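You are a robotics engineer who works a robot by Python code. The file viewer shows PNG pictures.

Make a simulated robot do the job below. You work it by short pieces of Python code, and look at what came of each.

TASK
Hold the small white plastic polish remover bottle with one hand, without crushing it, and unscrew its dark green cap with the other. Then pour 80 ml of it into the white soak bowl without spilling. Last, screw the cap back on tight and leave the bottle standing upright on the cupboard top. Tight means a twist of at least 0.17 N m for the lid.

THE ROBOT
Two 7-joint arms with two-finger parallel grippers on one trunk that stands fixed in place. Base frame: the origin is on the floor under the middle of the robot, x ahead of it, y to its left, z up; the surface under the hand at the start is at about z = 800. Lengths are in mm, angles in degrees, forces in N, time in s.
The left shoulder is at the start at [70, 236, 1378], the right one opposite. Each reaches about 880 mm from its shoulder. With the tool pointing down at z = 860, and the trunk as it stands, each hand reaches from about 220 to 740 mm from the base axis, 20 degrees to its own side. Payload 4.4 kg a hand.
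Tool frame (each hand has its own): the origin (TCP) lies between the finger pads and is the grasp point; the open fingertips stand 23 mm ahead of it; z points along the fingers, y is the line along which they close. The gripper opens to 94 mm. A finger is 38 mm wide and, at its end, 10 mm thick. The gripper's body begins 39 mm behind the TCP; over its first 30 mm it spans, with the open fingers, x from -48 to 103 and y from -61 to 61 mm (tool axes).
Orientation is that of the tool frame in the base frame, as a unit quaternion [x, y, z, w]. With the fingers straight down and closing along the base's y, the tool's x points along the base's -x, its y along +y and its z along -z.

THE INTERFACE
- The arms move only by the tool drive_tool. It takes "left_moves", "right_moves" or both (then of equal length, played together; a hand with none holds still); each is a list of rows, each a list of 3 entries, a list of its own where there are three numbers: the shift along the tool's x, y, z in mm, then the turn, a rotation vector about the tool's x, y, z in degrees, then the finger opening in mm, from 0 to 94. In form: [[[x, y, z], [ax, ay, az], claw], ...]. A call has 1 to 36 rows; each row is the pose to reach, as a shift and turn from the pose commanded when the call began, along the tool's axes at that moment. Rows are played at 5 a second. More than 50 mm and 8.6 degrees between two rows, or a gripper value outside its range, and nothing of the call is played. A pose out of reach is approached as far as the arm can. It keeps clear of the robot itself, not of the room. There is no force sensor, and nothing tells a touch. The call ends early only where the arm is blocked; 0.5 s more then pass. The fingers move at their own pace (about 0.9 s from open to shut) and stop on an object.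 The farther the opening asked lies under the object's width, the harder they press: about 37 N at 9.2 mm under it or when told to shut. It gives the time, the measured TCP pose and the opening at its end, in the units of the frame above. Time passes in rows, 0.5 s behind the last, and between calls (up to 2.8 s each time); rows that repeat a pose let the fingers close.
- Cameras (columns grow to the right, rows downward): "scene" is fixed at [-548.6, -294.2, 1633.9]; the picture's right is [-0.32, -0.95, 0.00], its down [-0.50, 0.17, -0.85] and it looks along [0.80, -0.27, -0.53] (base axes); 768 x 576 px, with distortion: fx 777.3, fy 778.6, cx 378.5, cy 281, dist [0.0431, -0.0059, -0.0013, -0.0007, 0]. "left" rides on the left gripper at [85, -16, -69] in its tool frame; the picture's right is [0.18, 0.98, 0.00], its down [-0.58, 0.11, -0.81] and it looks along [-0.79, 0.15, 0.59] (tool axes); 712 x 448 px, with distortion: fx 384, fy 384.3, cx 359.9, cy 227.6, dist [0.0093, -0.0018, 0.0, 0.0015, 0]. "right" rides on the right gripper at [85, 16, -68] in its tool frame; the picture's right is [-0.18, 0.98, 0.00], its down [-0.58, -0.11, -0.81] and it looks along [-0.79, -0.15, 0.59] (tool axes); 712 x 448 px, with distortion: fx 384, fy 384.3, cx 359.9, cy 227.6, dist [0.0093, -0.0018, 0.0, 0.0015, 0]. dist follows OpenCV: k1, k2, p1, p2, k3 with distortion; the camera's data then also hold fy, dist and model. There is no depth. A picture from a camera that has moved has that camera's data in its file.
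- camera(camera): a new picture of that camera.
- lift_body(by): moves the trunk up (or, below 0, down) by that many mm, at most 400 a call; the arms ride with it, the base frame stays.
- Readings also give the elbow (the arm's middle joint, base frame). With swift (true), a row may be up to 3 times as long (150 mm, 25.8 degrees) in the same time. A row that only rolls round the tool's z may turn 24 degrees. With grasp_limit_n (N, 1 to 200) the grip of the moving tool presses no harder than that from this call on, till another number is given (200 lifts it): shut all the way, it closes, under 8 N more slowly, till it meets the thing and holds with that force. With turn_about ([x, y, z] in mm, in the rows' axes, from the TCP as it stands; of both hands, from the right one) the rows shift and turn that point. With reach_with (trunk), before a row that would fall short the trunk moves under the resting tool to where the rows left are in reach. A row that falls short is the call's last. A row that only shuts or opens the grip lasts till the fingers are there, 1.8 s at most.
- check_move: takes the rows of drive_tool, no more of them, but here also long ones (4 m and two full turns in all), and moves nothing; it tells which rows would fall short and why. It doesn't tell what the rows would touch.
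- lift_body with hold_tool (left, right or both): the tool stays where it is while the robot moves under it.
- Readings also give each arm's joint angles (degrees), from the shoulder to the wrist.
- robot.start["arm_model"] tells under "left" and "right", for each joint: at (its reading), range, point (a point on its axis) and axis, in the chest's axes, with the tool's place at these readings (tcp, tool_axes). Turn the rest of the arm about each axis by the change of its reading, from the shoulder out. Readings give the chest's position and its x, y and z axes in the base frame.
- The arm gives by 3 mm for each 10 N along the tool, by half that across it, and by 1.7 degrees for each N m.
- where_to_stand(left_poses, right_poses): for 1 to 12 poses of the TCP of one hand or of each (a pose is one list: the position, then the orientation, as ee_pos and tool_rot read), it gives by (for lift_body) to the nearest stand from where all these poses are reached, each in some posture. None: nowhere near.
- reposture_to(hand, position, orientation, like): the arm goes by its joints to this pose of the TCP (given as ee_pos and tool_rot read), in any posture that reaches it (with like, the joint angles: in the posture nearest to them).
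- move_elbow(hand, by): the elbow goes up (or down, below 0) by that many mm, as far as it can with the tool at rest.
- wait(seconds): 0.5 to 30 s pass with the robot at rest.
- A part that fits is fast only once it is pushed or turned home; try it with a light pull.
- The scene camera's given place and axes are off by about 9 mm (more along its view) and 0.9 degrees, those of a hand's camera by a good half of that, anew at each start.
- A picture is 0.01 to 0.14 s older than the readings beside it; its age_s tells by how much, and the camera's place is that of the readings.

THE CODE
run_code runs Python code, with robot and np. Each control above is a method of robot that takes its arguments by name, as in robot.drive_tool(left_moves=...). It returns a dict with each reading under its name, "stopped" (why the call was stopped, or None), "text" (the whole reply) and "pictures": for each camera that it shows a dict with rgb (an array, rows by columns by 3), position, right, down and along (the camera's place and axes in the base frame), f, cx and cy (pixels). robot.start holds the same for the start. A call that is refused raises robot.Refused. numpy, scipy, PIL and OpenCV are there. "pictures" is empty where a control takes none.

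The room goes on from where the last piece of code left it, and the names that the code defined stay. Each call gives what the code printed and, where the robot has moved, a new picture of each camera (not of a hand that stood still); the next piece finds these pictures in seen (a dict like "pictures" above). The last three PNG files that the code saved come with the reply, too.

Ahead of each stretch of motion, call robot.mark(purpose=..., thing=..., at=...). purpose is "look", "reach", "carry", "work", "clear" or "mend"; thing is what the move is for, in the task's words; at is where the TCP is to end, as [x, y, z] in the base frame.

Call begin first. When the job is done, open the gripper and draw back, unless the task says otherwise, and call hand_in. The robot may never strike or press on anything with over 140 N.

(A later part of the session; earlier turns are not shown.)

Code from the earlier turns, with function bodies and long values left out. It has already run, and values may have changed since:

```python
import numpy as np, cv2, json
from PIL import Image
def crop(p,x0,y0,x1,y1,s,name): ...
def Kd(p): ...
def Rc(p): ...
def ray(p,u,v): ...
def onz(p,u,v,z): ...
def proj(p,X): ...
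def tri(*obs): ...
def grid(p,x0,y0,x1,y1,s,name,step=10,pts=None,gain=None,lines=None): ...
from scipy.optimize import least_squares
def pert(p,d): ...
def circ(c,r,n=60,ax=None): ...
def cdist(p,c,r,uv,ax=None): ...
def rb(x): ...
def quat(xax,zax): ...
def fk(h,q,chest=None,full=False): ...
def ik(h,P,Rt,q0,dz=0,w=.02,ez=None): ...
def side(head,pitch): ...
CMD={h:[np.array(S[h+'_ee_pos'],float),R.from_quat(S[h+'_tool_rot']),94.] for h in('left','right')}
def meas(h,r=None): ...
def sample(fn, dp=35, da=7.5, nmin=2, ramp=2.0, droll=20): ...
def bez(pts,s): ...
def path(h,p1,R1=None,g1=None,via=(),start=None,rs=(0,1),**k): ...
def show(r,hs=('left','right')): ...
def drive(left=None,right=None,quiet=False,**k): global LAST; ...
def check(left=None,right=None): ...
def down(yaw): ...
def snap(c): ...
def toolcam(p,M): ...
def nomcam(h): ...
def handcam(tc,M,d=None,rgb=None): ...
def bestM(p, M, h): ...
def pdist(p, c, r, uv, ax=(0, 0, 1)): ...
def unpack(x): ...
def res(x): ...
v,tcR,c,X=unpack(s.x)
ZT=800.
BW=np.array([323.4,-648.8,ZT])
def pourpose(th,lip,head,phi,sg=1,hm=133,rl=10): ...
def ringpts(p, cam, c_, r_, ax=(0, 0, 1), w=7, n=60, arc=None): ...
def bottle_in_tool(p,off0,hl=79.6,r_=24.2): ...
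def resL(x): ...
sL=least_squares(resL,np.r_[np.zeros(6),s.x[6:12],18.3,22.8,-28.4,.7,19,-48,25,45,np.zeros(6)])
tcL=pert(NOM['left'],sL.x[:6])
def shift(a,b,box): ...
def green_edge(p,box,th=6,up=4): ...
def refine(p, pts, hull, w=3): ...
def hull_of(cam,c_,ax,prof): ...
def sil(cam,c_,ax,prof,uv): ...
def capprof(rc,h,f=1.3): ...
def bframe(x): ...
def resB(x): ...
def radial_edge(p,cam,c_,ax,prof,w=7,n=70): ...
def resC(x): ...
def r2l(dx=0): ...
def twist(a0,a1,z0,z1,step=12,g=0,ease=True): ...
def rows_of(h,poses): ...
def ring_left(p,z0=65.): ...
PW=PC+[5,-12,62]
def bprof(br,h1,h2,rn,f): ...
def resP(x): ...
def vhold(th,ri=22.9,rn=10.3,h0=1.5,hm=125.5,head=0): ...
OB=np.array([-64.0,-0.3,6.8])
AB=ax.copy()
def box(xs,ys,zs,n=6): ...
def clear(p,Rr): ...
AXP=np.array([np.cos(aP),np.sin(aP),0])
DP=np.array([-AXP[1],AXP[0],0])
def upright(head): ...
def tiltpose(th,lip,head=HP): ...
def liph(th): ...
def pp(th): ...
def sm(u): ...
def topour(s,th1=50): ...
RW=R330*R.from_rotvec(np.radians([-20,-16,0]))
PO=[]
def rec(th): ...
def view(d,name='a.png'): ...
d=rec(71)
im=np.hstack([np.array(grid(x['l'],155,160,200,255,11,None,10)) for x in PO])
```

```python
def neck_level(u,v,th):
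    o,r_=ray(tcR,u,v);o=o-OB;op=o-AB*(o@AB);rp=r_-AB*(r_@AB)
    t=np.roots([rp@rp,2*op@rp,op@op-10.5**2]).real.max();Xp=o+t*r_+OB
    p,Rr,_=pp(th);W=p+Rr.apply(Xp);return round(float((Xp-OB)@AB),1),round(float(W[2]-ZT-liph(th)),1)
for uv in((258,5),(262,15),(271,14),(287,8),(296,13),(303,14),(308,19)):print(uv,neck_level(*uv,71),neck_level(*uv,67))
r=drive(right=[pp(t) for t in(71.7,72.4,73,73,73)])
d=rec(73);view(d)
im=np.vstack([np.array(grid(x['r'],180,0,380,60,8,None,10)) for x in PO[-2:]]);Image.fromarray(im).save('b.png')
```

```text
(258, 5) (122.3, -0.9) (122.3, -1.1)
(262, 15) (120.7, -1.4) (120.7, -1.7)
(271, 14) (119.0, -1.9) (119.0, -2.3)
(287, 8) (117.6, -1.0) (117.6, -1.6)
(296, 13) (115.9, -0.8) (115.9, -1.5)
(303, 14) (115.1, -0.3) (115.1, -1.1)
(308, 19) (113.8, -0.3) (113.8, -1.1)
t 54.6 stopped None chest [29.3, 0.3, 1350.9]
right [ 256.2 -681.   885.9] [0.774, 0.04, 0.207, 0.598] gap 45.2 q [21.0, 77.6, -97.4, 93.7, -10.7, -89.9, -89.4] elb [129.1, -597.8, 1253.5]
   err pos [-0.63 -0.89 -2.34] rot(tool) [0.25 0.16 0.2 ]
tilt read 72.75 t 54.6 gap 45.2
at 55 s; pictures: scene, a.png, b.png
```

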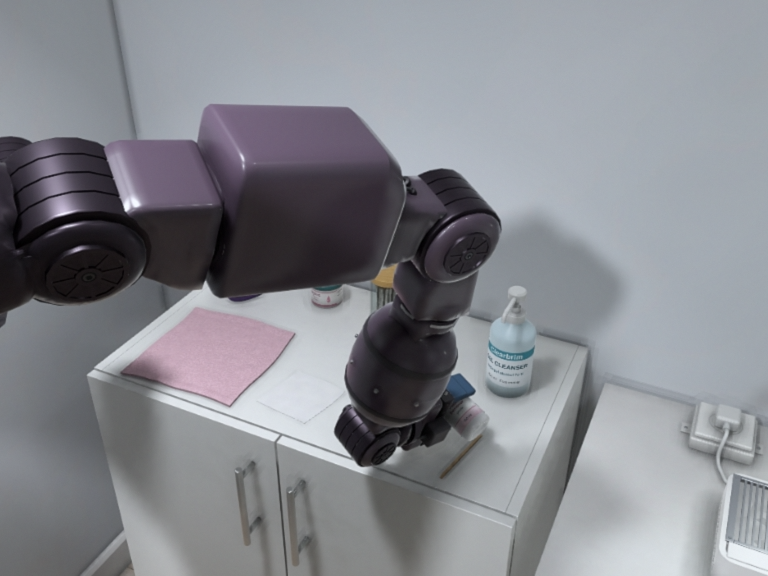

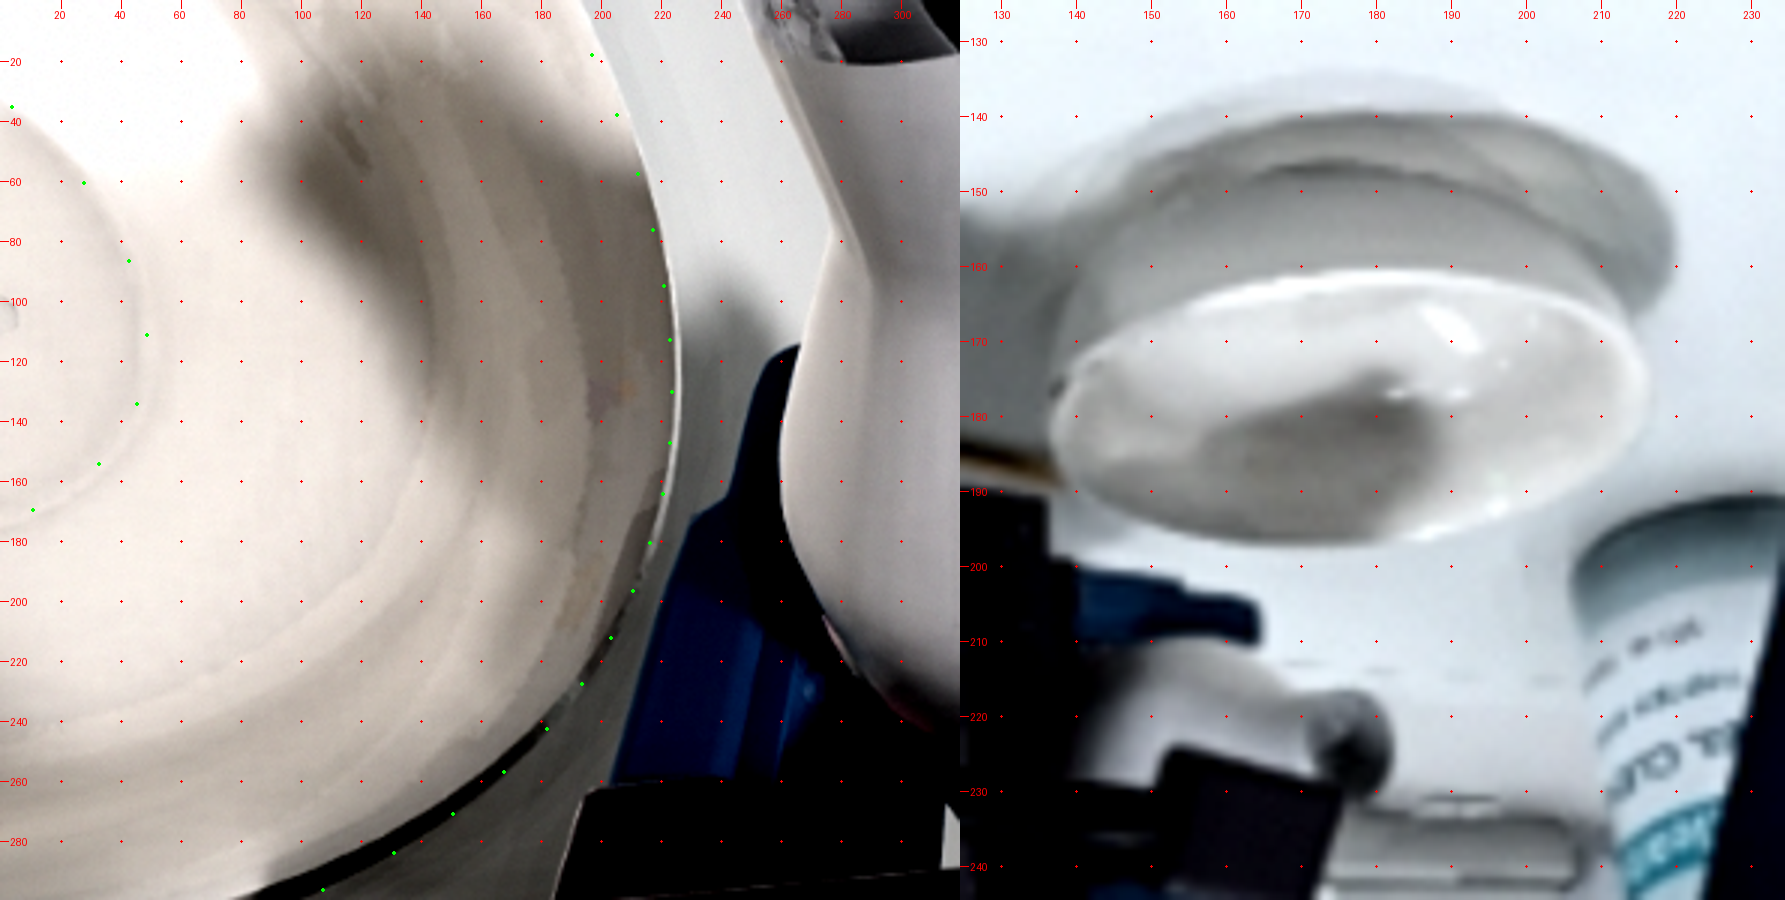

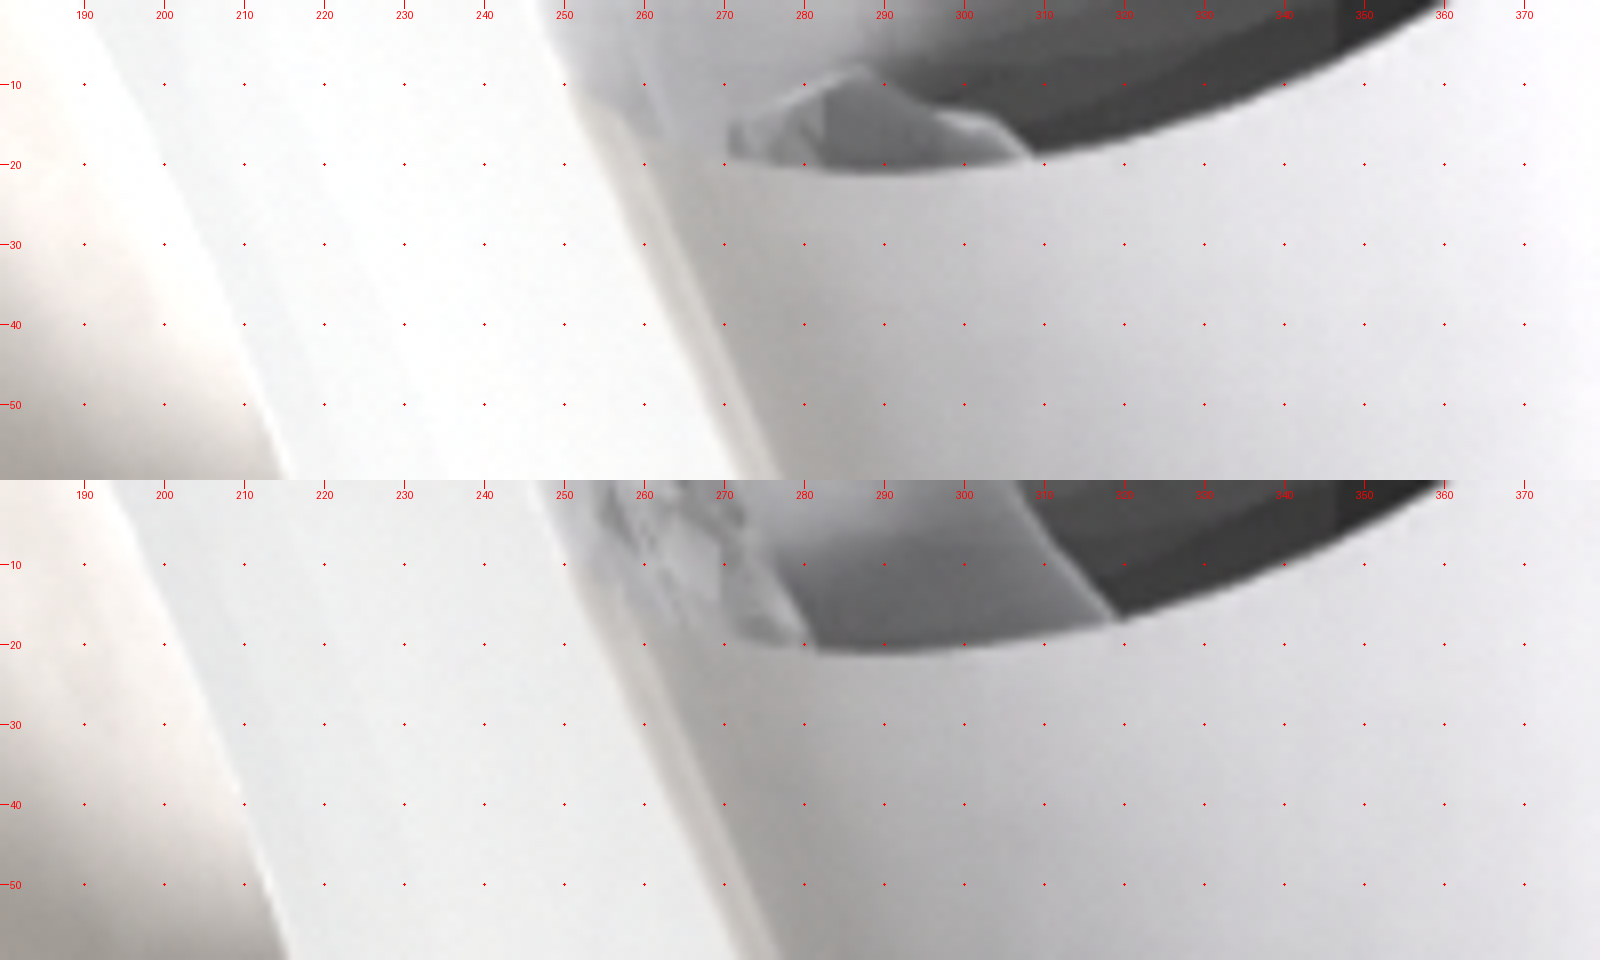

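```python
for uv in((306.5,1),(310,7.5),(314.5,12.5),(319,17)):print(uv,neck_level(*uv,73))
print('V71',vhold(70.75,head=-.3),'V73',[round(vhold(72.75,head=h),1) for h in(0,.5,1,1.5,2)])
im=np.hstack([np.array(grid(x['r'],0,20,100,200,6,None,10,gain=(200,255))) for x in PO[-2:]]);Image.fromarray(im).save('a.png')
im=np.hstack([np.array(grid(x['l'],155,158,200,235,13,None,10,gain=(100,255))) for x in PO[-2:]]);Image.fromarray(im).save('b.png')
```

```text
(306.5, 1) (116.8, 1.6)
(310, 7.5) (115.5, 1.4)
(314.5, 12.5) (114.4, 1.5)
(319, 17) (113.3, 1.6)
V71 136.14492410764203 V73 [np.float64(130.7), np.float64(132.5), np.float64(134.2), np.float64(135.9), np.float64(137.6)]
at 55 s; pictures: a.png, b.png
```

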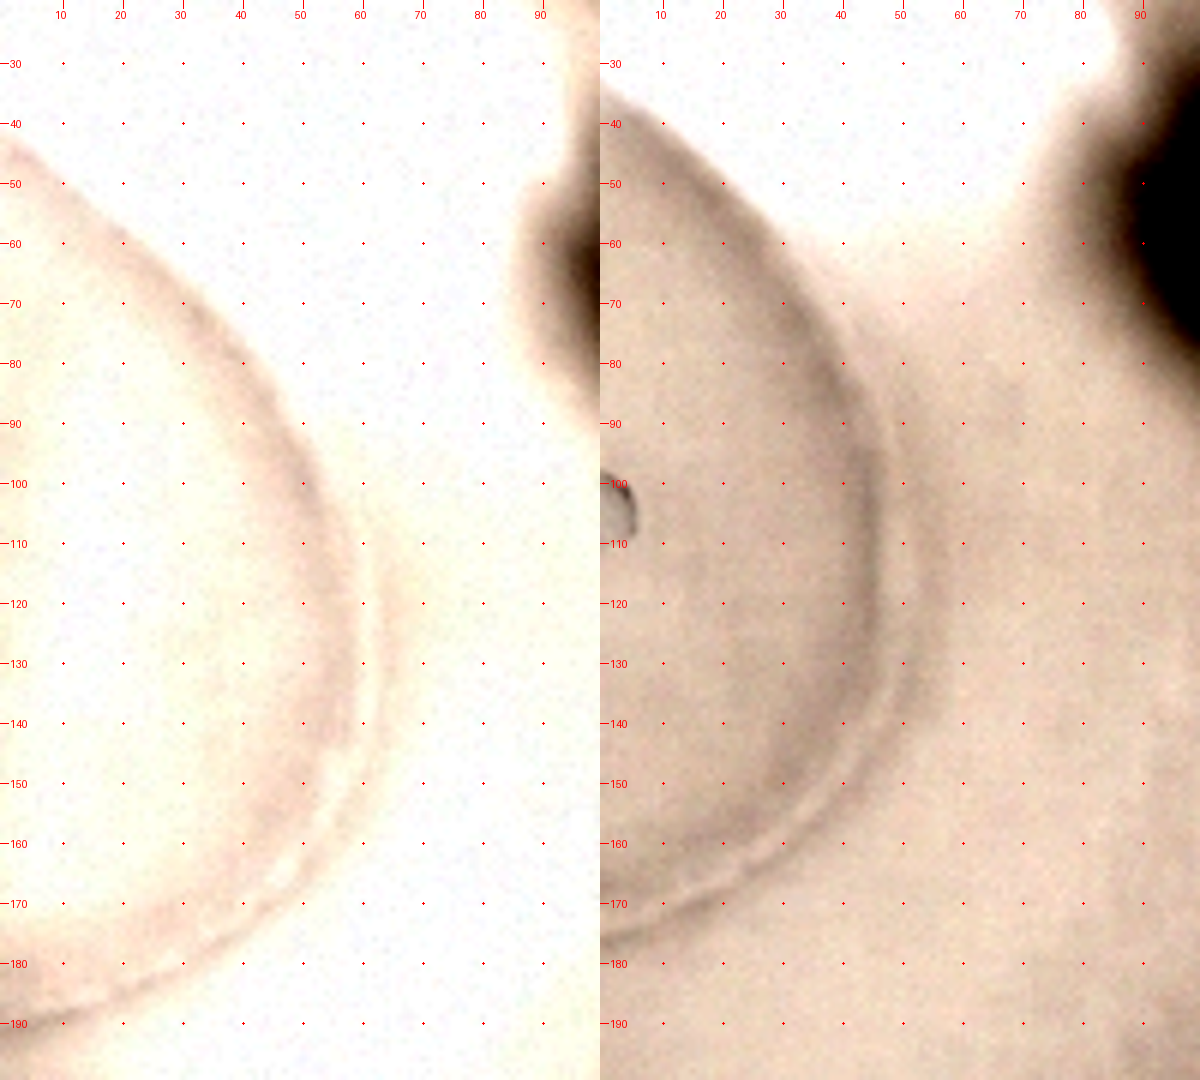

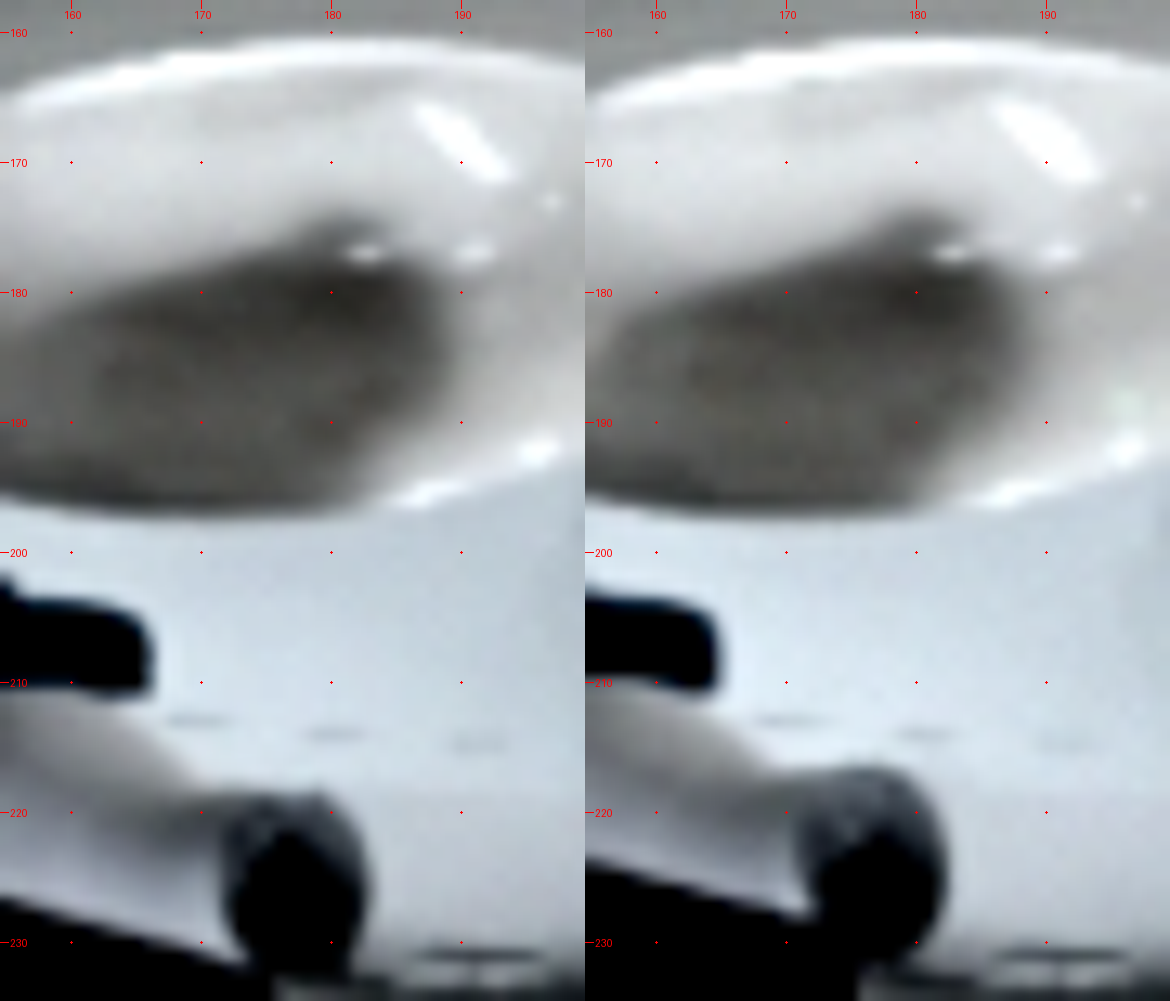

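```python
r=drive(right=[pp(t) for t in np.linspace(73,80,16)[1:]])
d=rec(80);view(d)
grid(d['r'],180,0,380,60,8,'b.png',10)
```

```text
t 59.2 stopped None chest [29.3, 0.3, 1350.9]
right [ 257.6 -681.1  887.7] [0.767, 0.078, 0.163, 0.616] gap 45.2 q [22.1, 77.2, -98.5, 93.5, -9.1, -91.1, -96.2] elb [133.6, -597.2, 1251.2]
   err pos [ 1.21 -0.79 -1.11] rot(tool) [0.01 0.17 0.21]
tilt read 79.76 t 59.2 gap 45.2
at 59 s; pictures: scene, right, a.png, b.png
```

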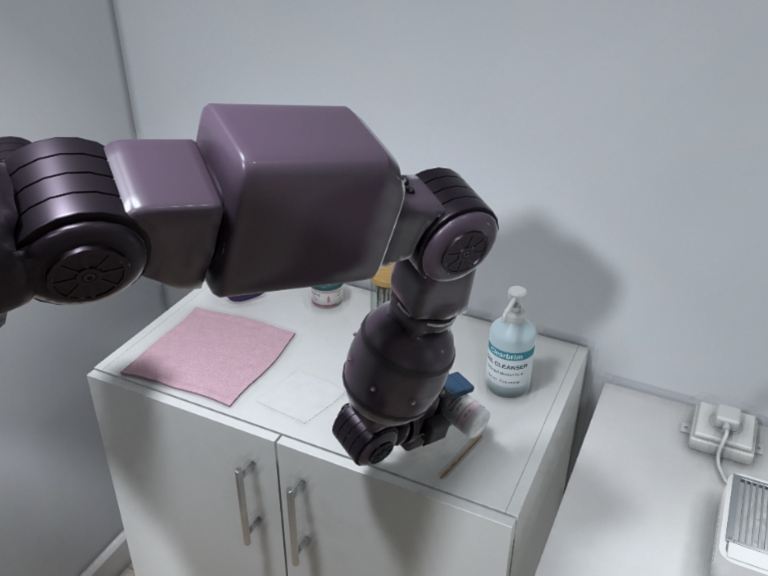

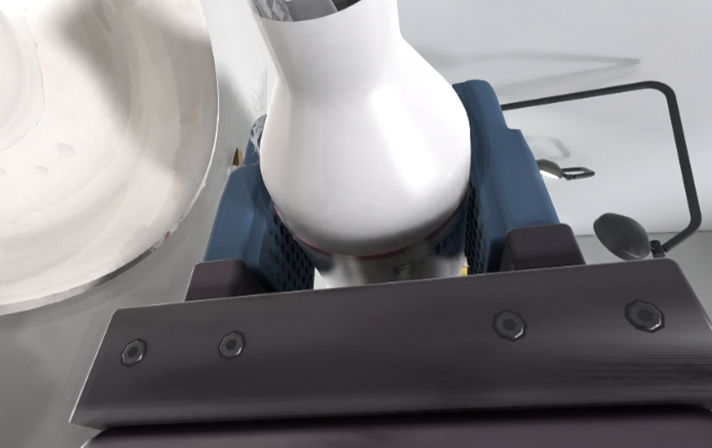

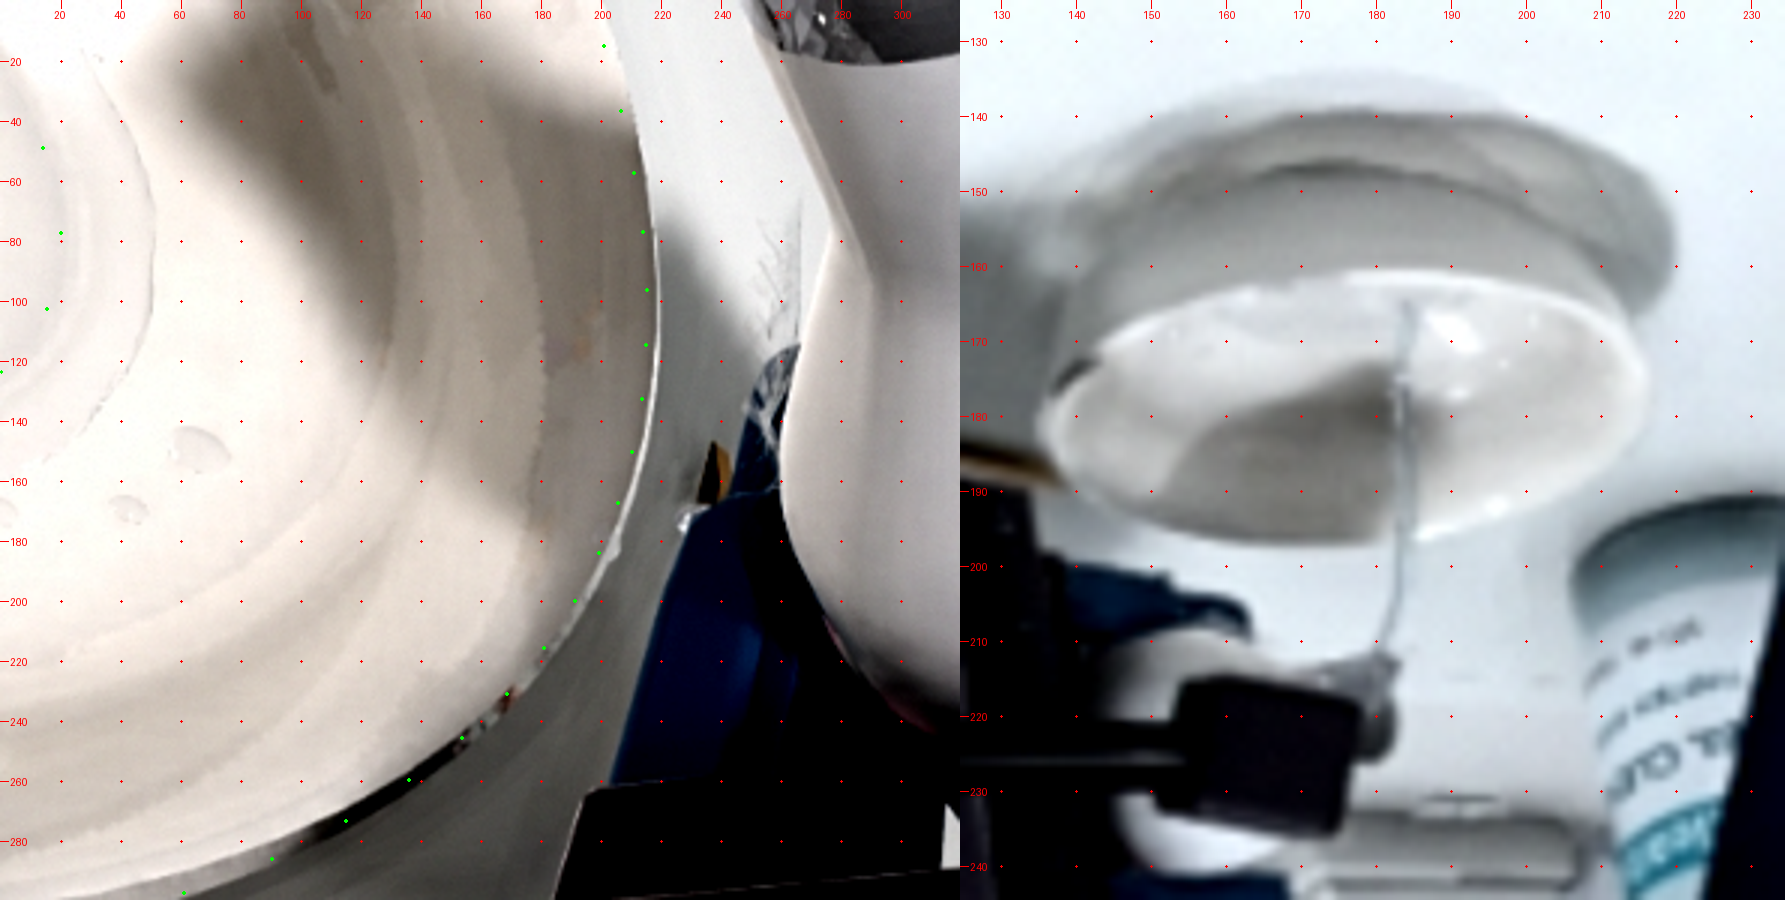

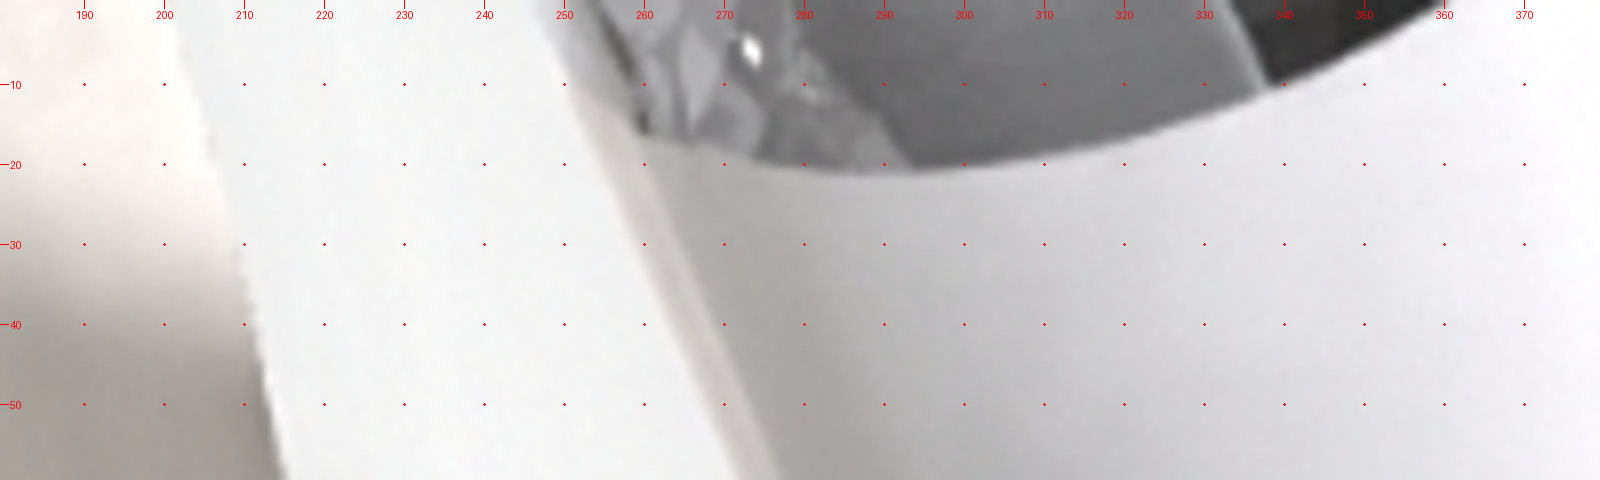

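```python
print([neck_level(*uv,80) for uv in((333,1),(337.5,10))],[round(vhold(79.75,head=h),1) for h in(4,4.5,5,5.5)])
im=np.hstack([np.array(grid(x['r'],190,30,300,200,7,None,10)) for x in PO[-2:]]);Image.fromarray(im).save('a.png')
im=np.hstack([np.array(grid(x['l'],100,115,240,240,5.5,None,10,gain=(60,255))) for x in PO[-2:]]);Image.fromarray(im).save('b.png')
im=np.hstack([np.array(grid(x['s'],300,330,520,500,3.6,None,20,gain=(60,230))) for x in PO[-2:]]);Image.fromarray(im).save('c.png')
```

```text
[(115.3, 6.5), (113.5, 6.6)] [np.float64(114.6), np.float64(117.0), np.float64(119.3), np.float64(121.6)]
at 59 s; pictures: a.png, b.png, c.png
```

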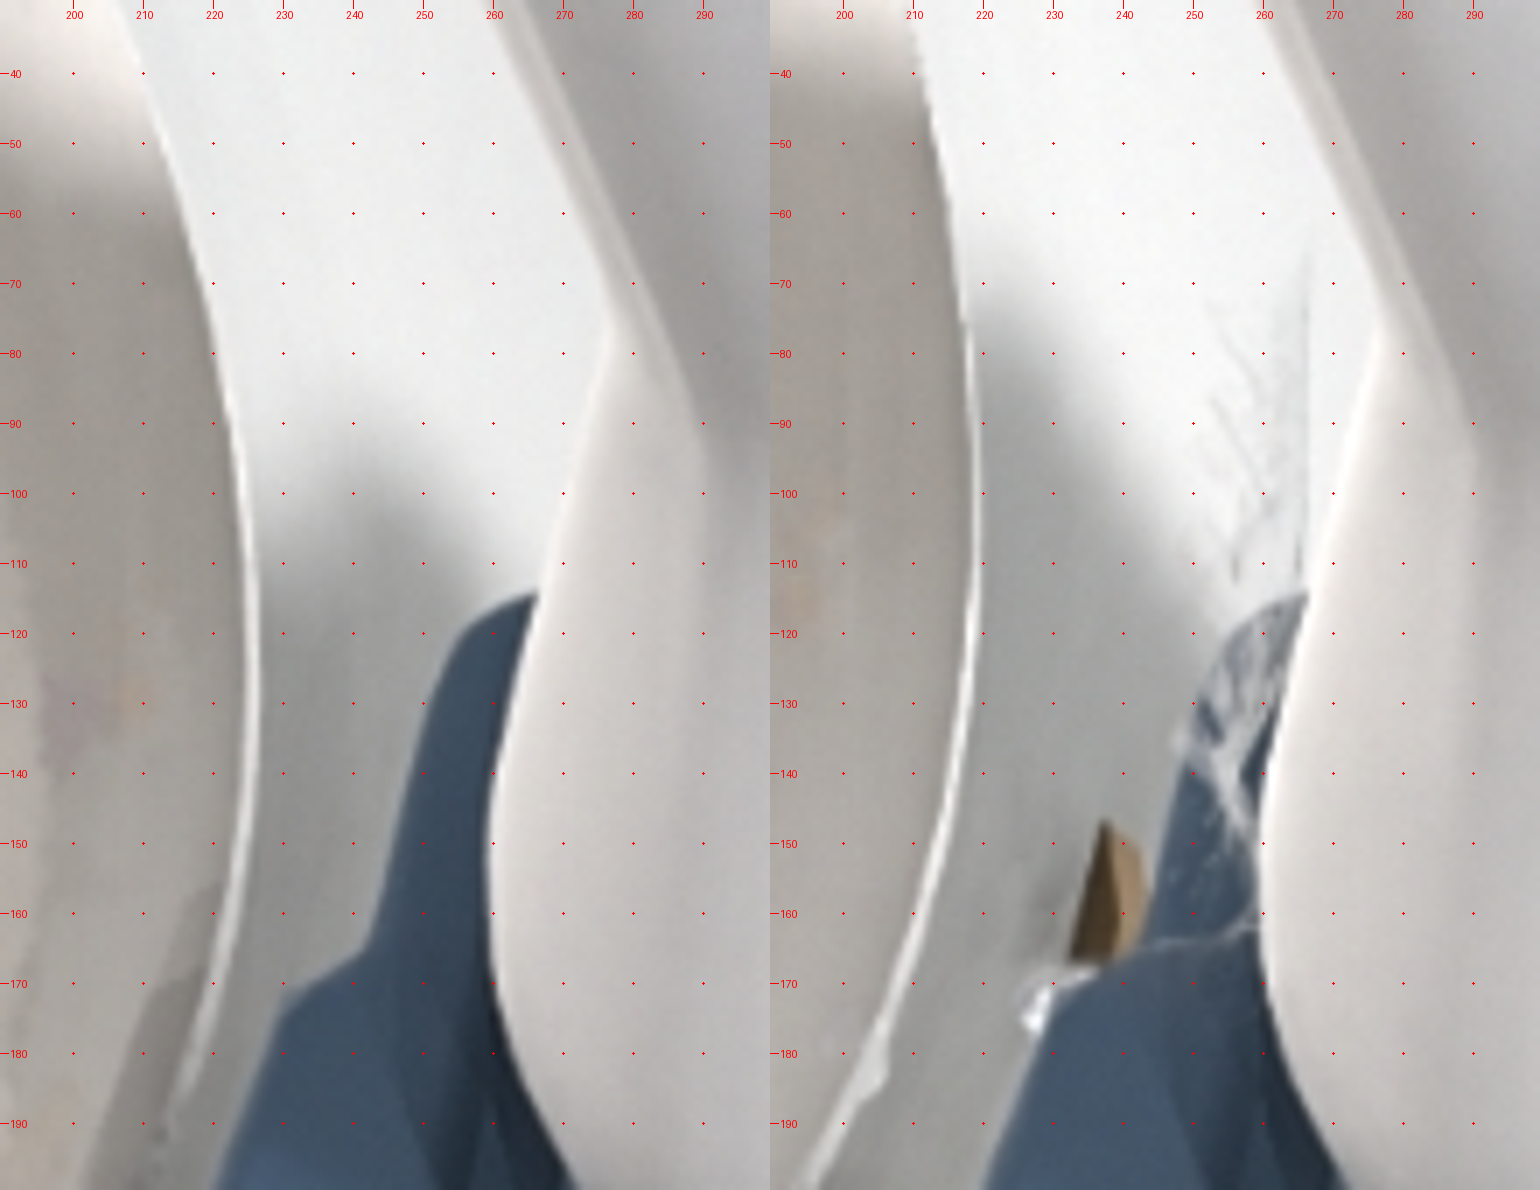

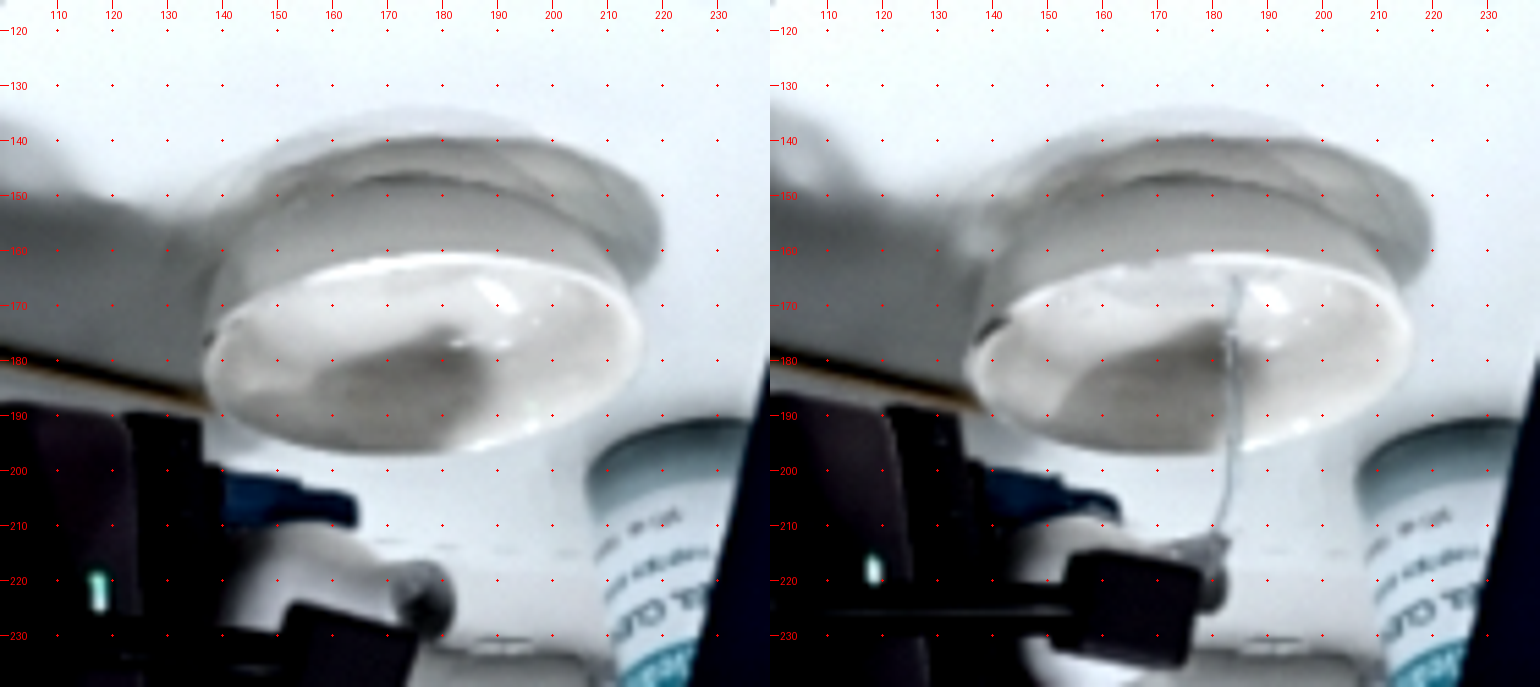

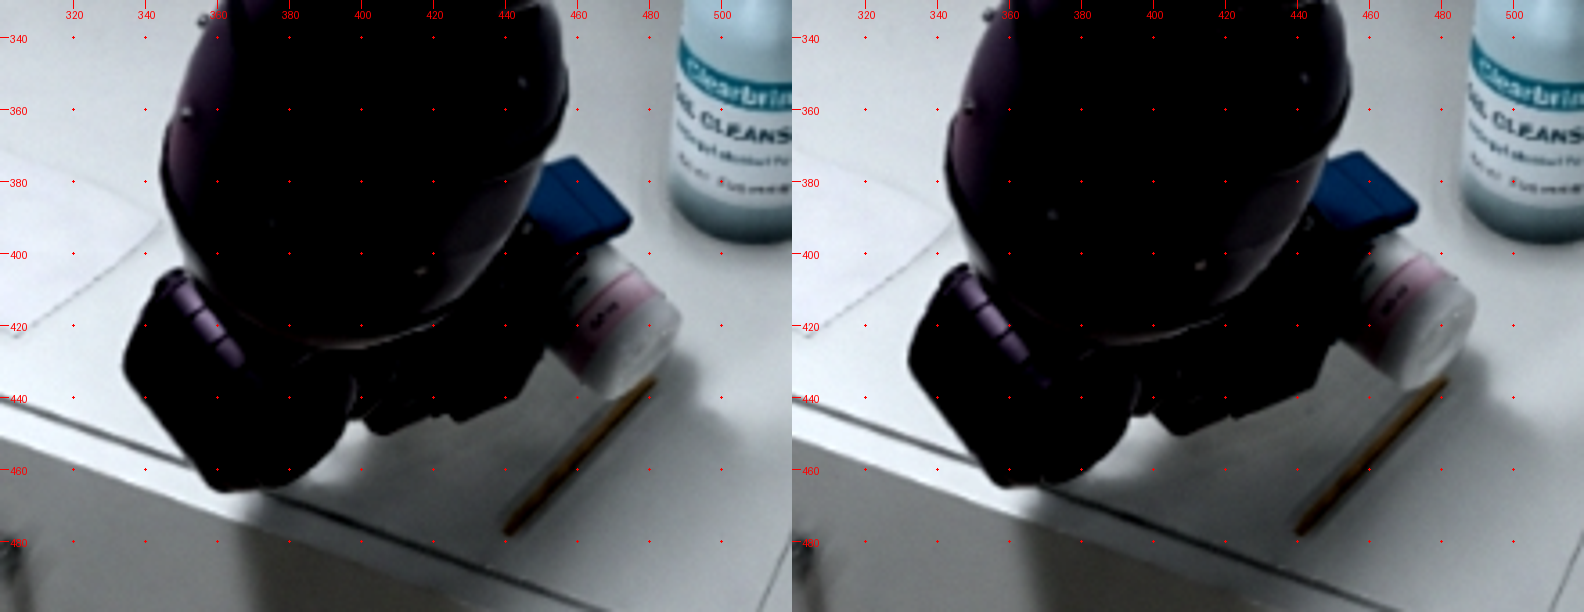

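```python
def avg(cn,n=6): 
    ps=[snap(cn) for _ in range(n)];a=np.array([p['rgb'].astype(float)/p['rgb'].mean() for p in ps]);q=dict(ps[0]);q['rgb']=np.clip(a.mean(0)*ps[0]['rgb'].mean(),0,255).astype(np.uint8);return q
lA=avg('left',4);rA=avg('right',4)
camW=handcam(tcL,(PW,RW),sL.x[20:26])
f=least_squares(lambda x:np.r_[pdist(pert(camW,x),BW+[0,0,40.6],55.6,[(135.3,182),(216.2,176),(178,160.3),(171,197.2),(150,166),(200,162.5),(150,194),(200,191.3)])/.4,x/[1,1,1,.5,.5,.5]],np.zeros(6));camW=pert(camW,f.x);print(f.x,f.fun[:8])
sp=onz(camW,137,157,ZT)-BW;print('spot',sp,'along pour',sp@DP,'side',sp@AXP)
camP=handcam(tcR,PO[-1]['cmd'][:2]);p_,R_=PO[-1]['cmd'][:2]
for uv in((228,175),(255,135),(260,162)):
    o1,r_=ray(tcR,*uv);Xq=o1+r_*(20-o1[0])/r_[0];W=p_+R_.apply(Xq)-BW;print(uv,'tool',Xq,'along',round(W@DP,1),'side',round(W@AXP,1),'h',W[2].round(1),'r',np.hypot(*W[:2]).round(1))
for uv in((205,183),(168,232),(153,247)):
    W=onz(camP,*uv,ZT+40.6)-BW;print('rim drop along',round(W@DP,1),'side',round(W@AXP,1))
g=cv2.cvtColor(lA['rgb'],cv2.COLOR_RGB2GRAY).astype(np.float32);hp=np.clip(128+8*(cv2.GaussianBlur(g,(0,0),.6)-cv2.GaussianBlur(g,(0,0),3)),0,255).astype(np.uint8)
grid(np.dstack([hp]*3),80,80,270,250,6,'a.png',20)
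g=cv2.cvtColor(rA['rgb'],cv2.COLOR_RGB2GRAY).astype(np.float32);hp=np.clip(128+10*(cv2.GaussianBlur(g,(0,0),.7)-cv2.GaussianBlur(g,(0,0),4)),0,255).astype(np.uint8)
grid(np.dstack([hp]*3),0,0,300,448,2.7,'b.png',20)
```

```text
[ 0.59 -0.24 -1.38  0.05  0.05  0.18] [-3.19 -3.66 -0.43  0.73 -0.44 -1.19 -1.22 -1.12]
spot [-44.55  16.28   0.  ] along pour -33.49913999933499 side -33.586958410968826
(228, 175) tool [ 20.   -34.86  -1.75] along -48.4 side -5.4 h 58.3 r 48.7
(255, 135) tool [ 20.   -30.07  12.23] along -50.3 side 9.1 h 60.3 r 51.1
(260, 162) tool [ 20.   -26.88   1.26] along -50.0 side -1.1 h 65.5 r 50.0
rim drop along -57.3 side 0.5
rim drop along -52.6 side -18.5
rim drop along -50.4 side -23.9
at 63 s; pictures: a.png, b.png
```

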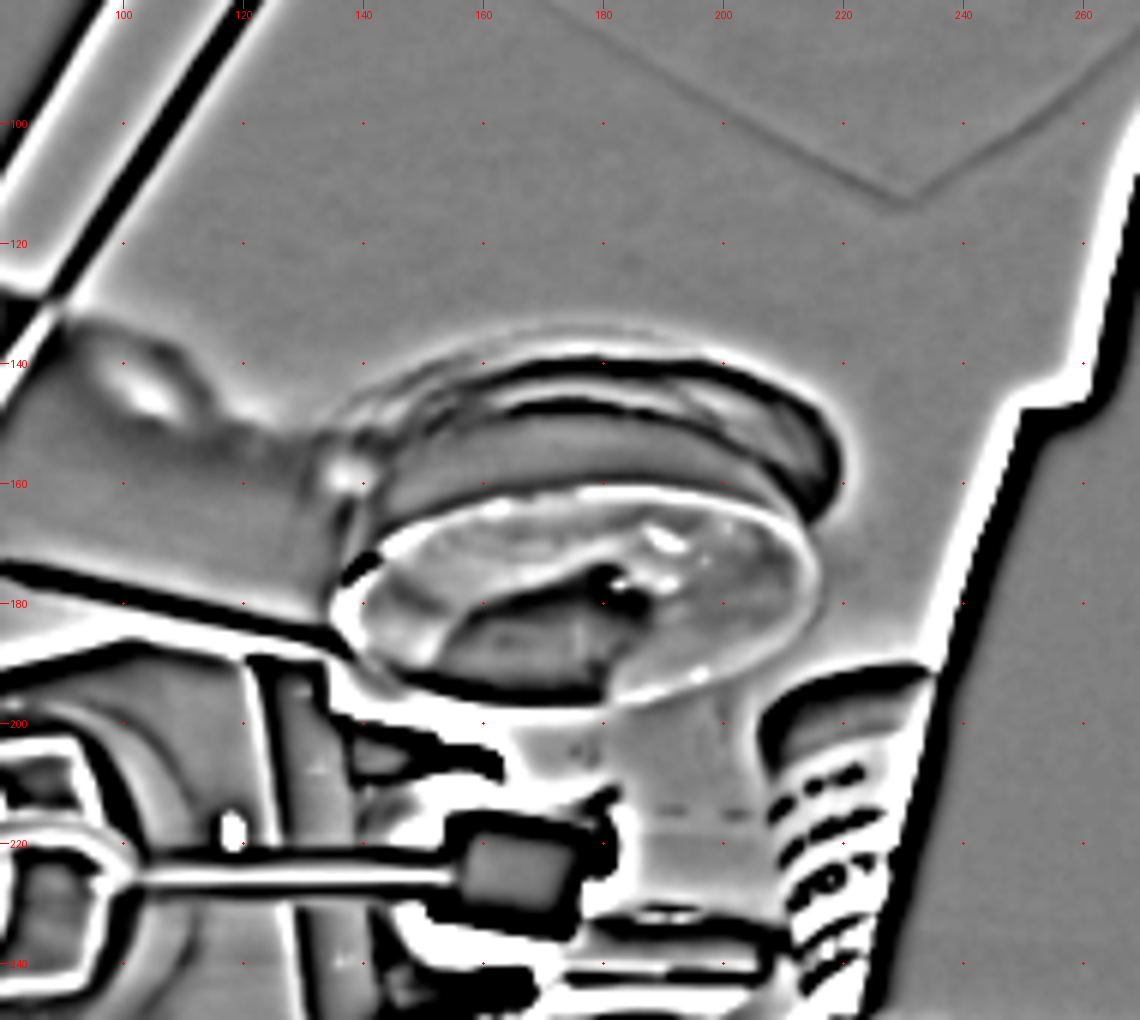

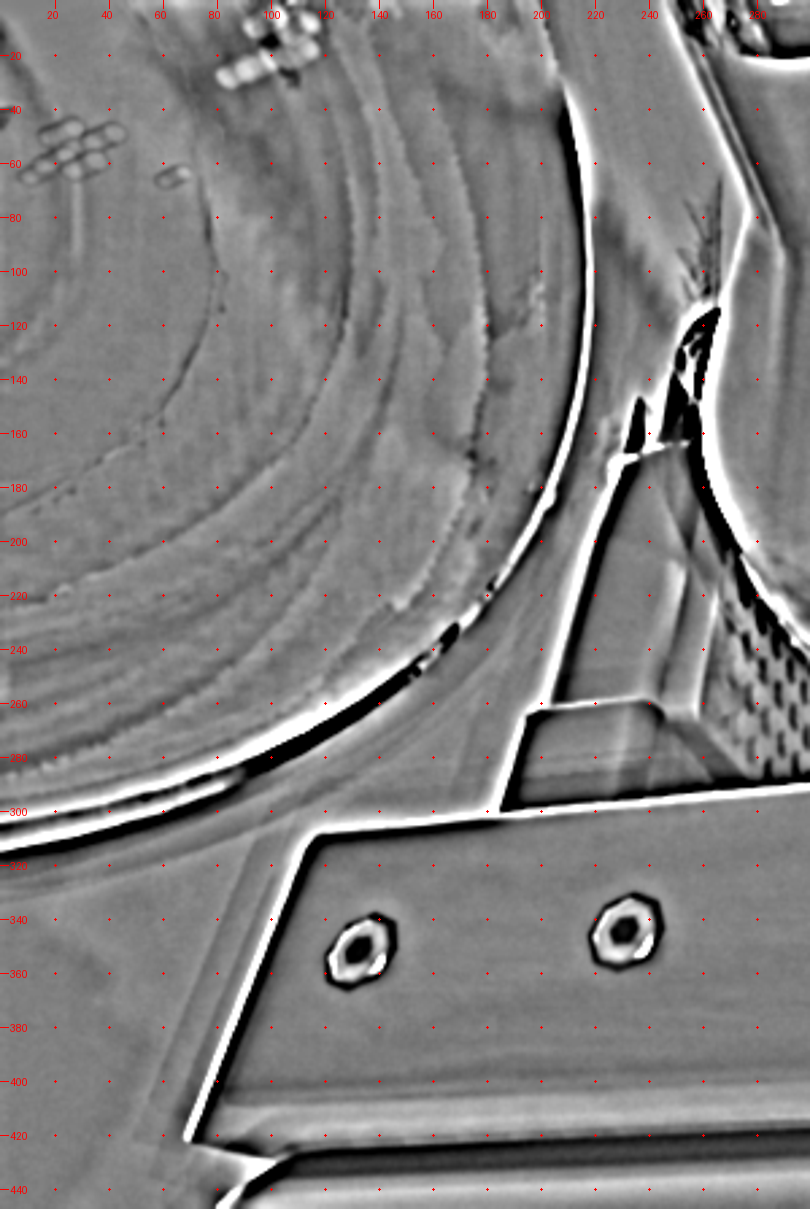

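```python
d=dict(th=80,r=snap('right'),l=snap('left'),cmd=tuple(CMD['right']),M=meas('right'));PO.append(d);view(d)
grid(d['r'],180,0,380,60,8,'b.png',10)
im=np.hstack([np.array(grid(x['r'],190,30,300,200,7,None,10)) for x in PO[-2:]]);Image.fromarray(im).save('c.png')
```

```text
at 65 s; pictures: a.png, b.png, c.png
```

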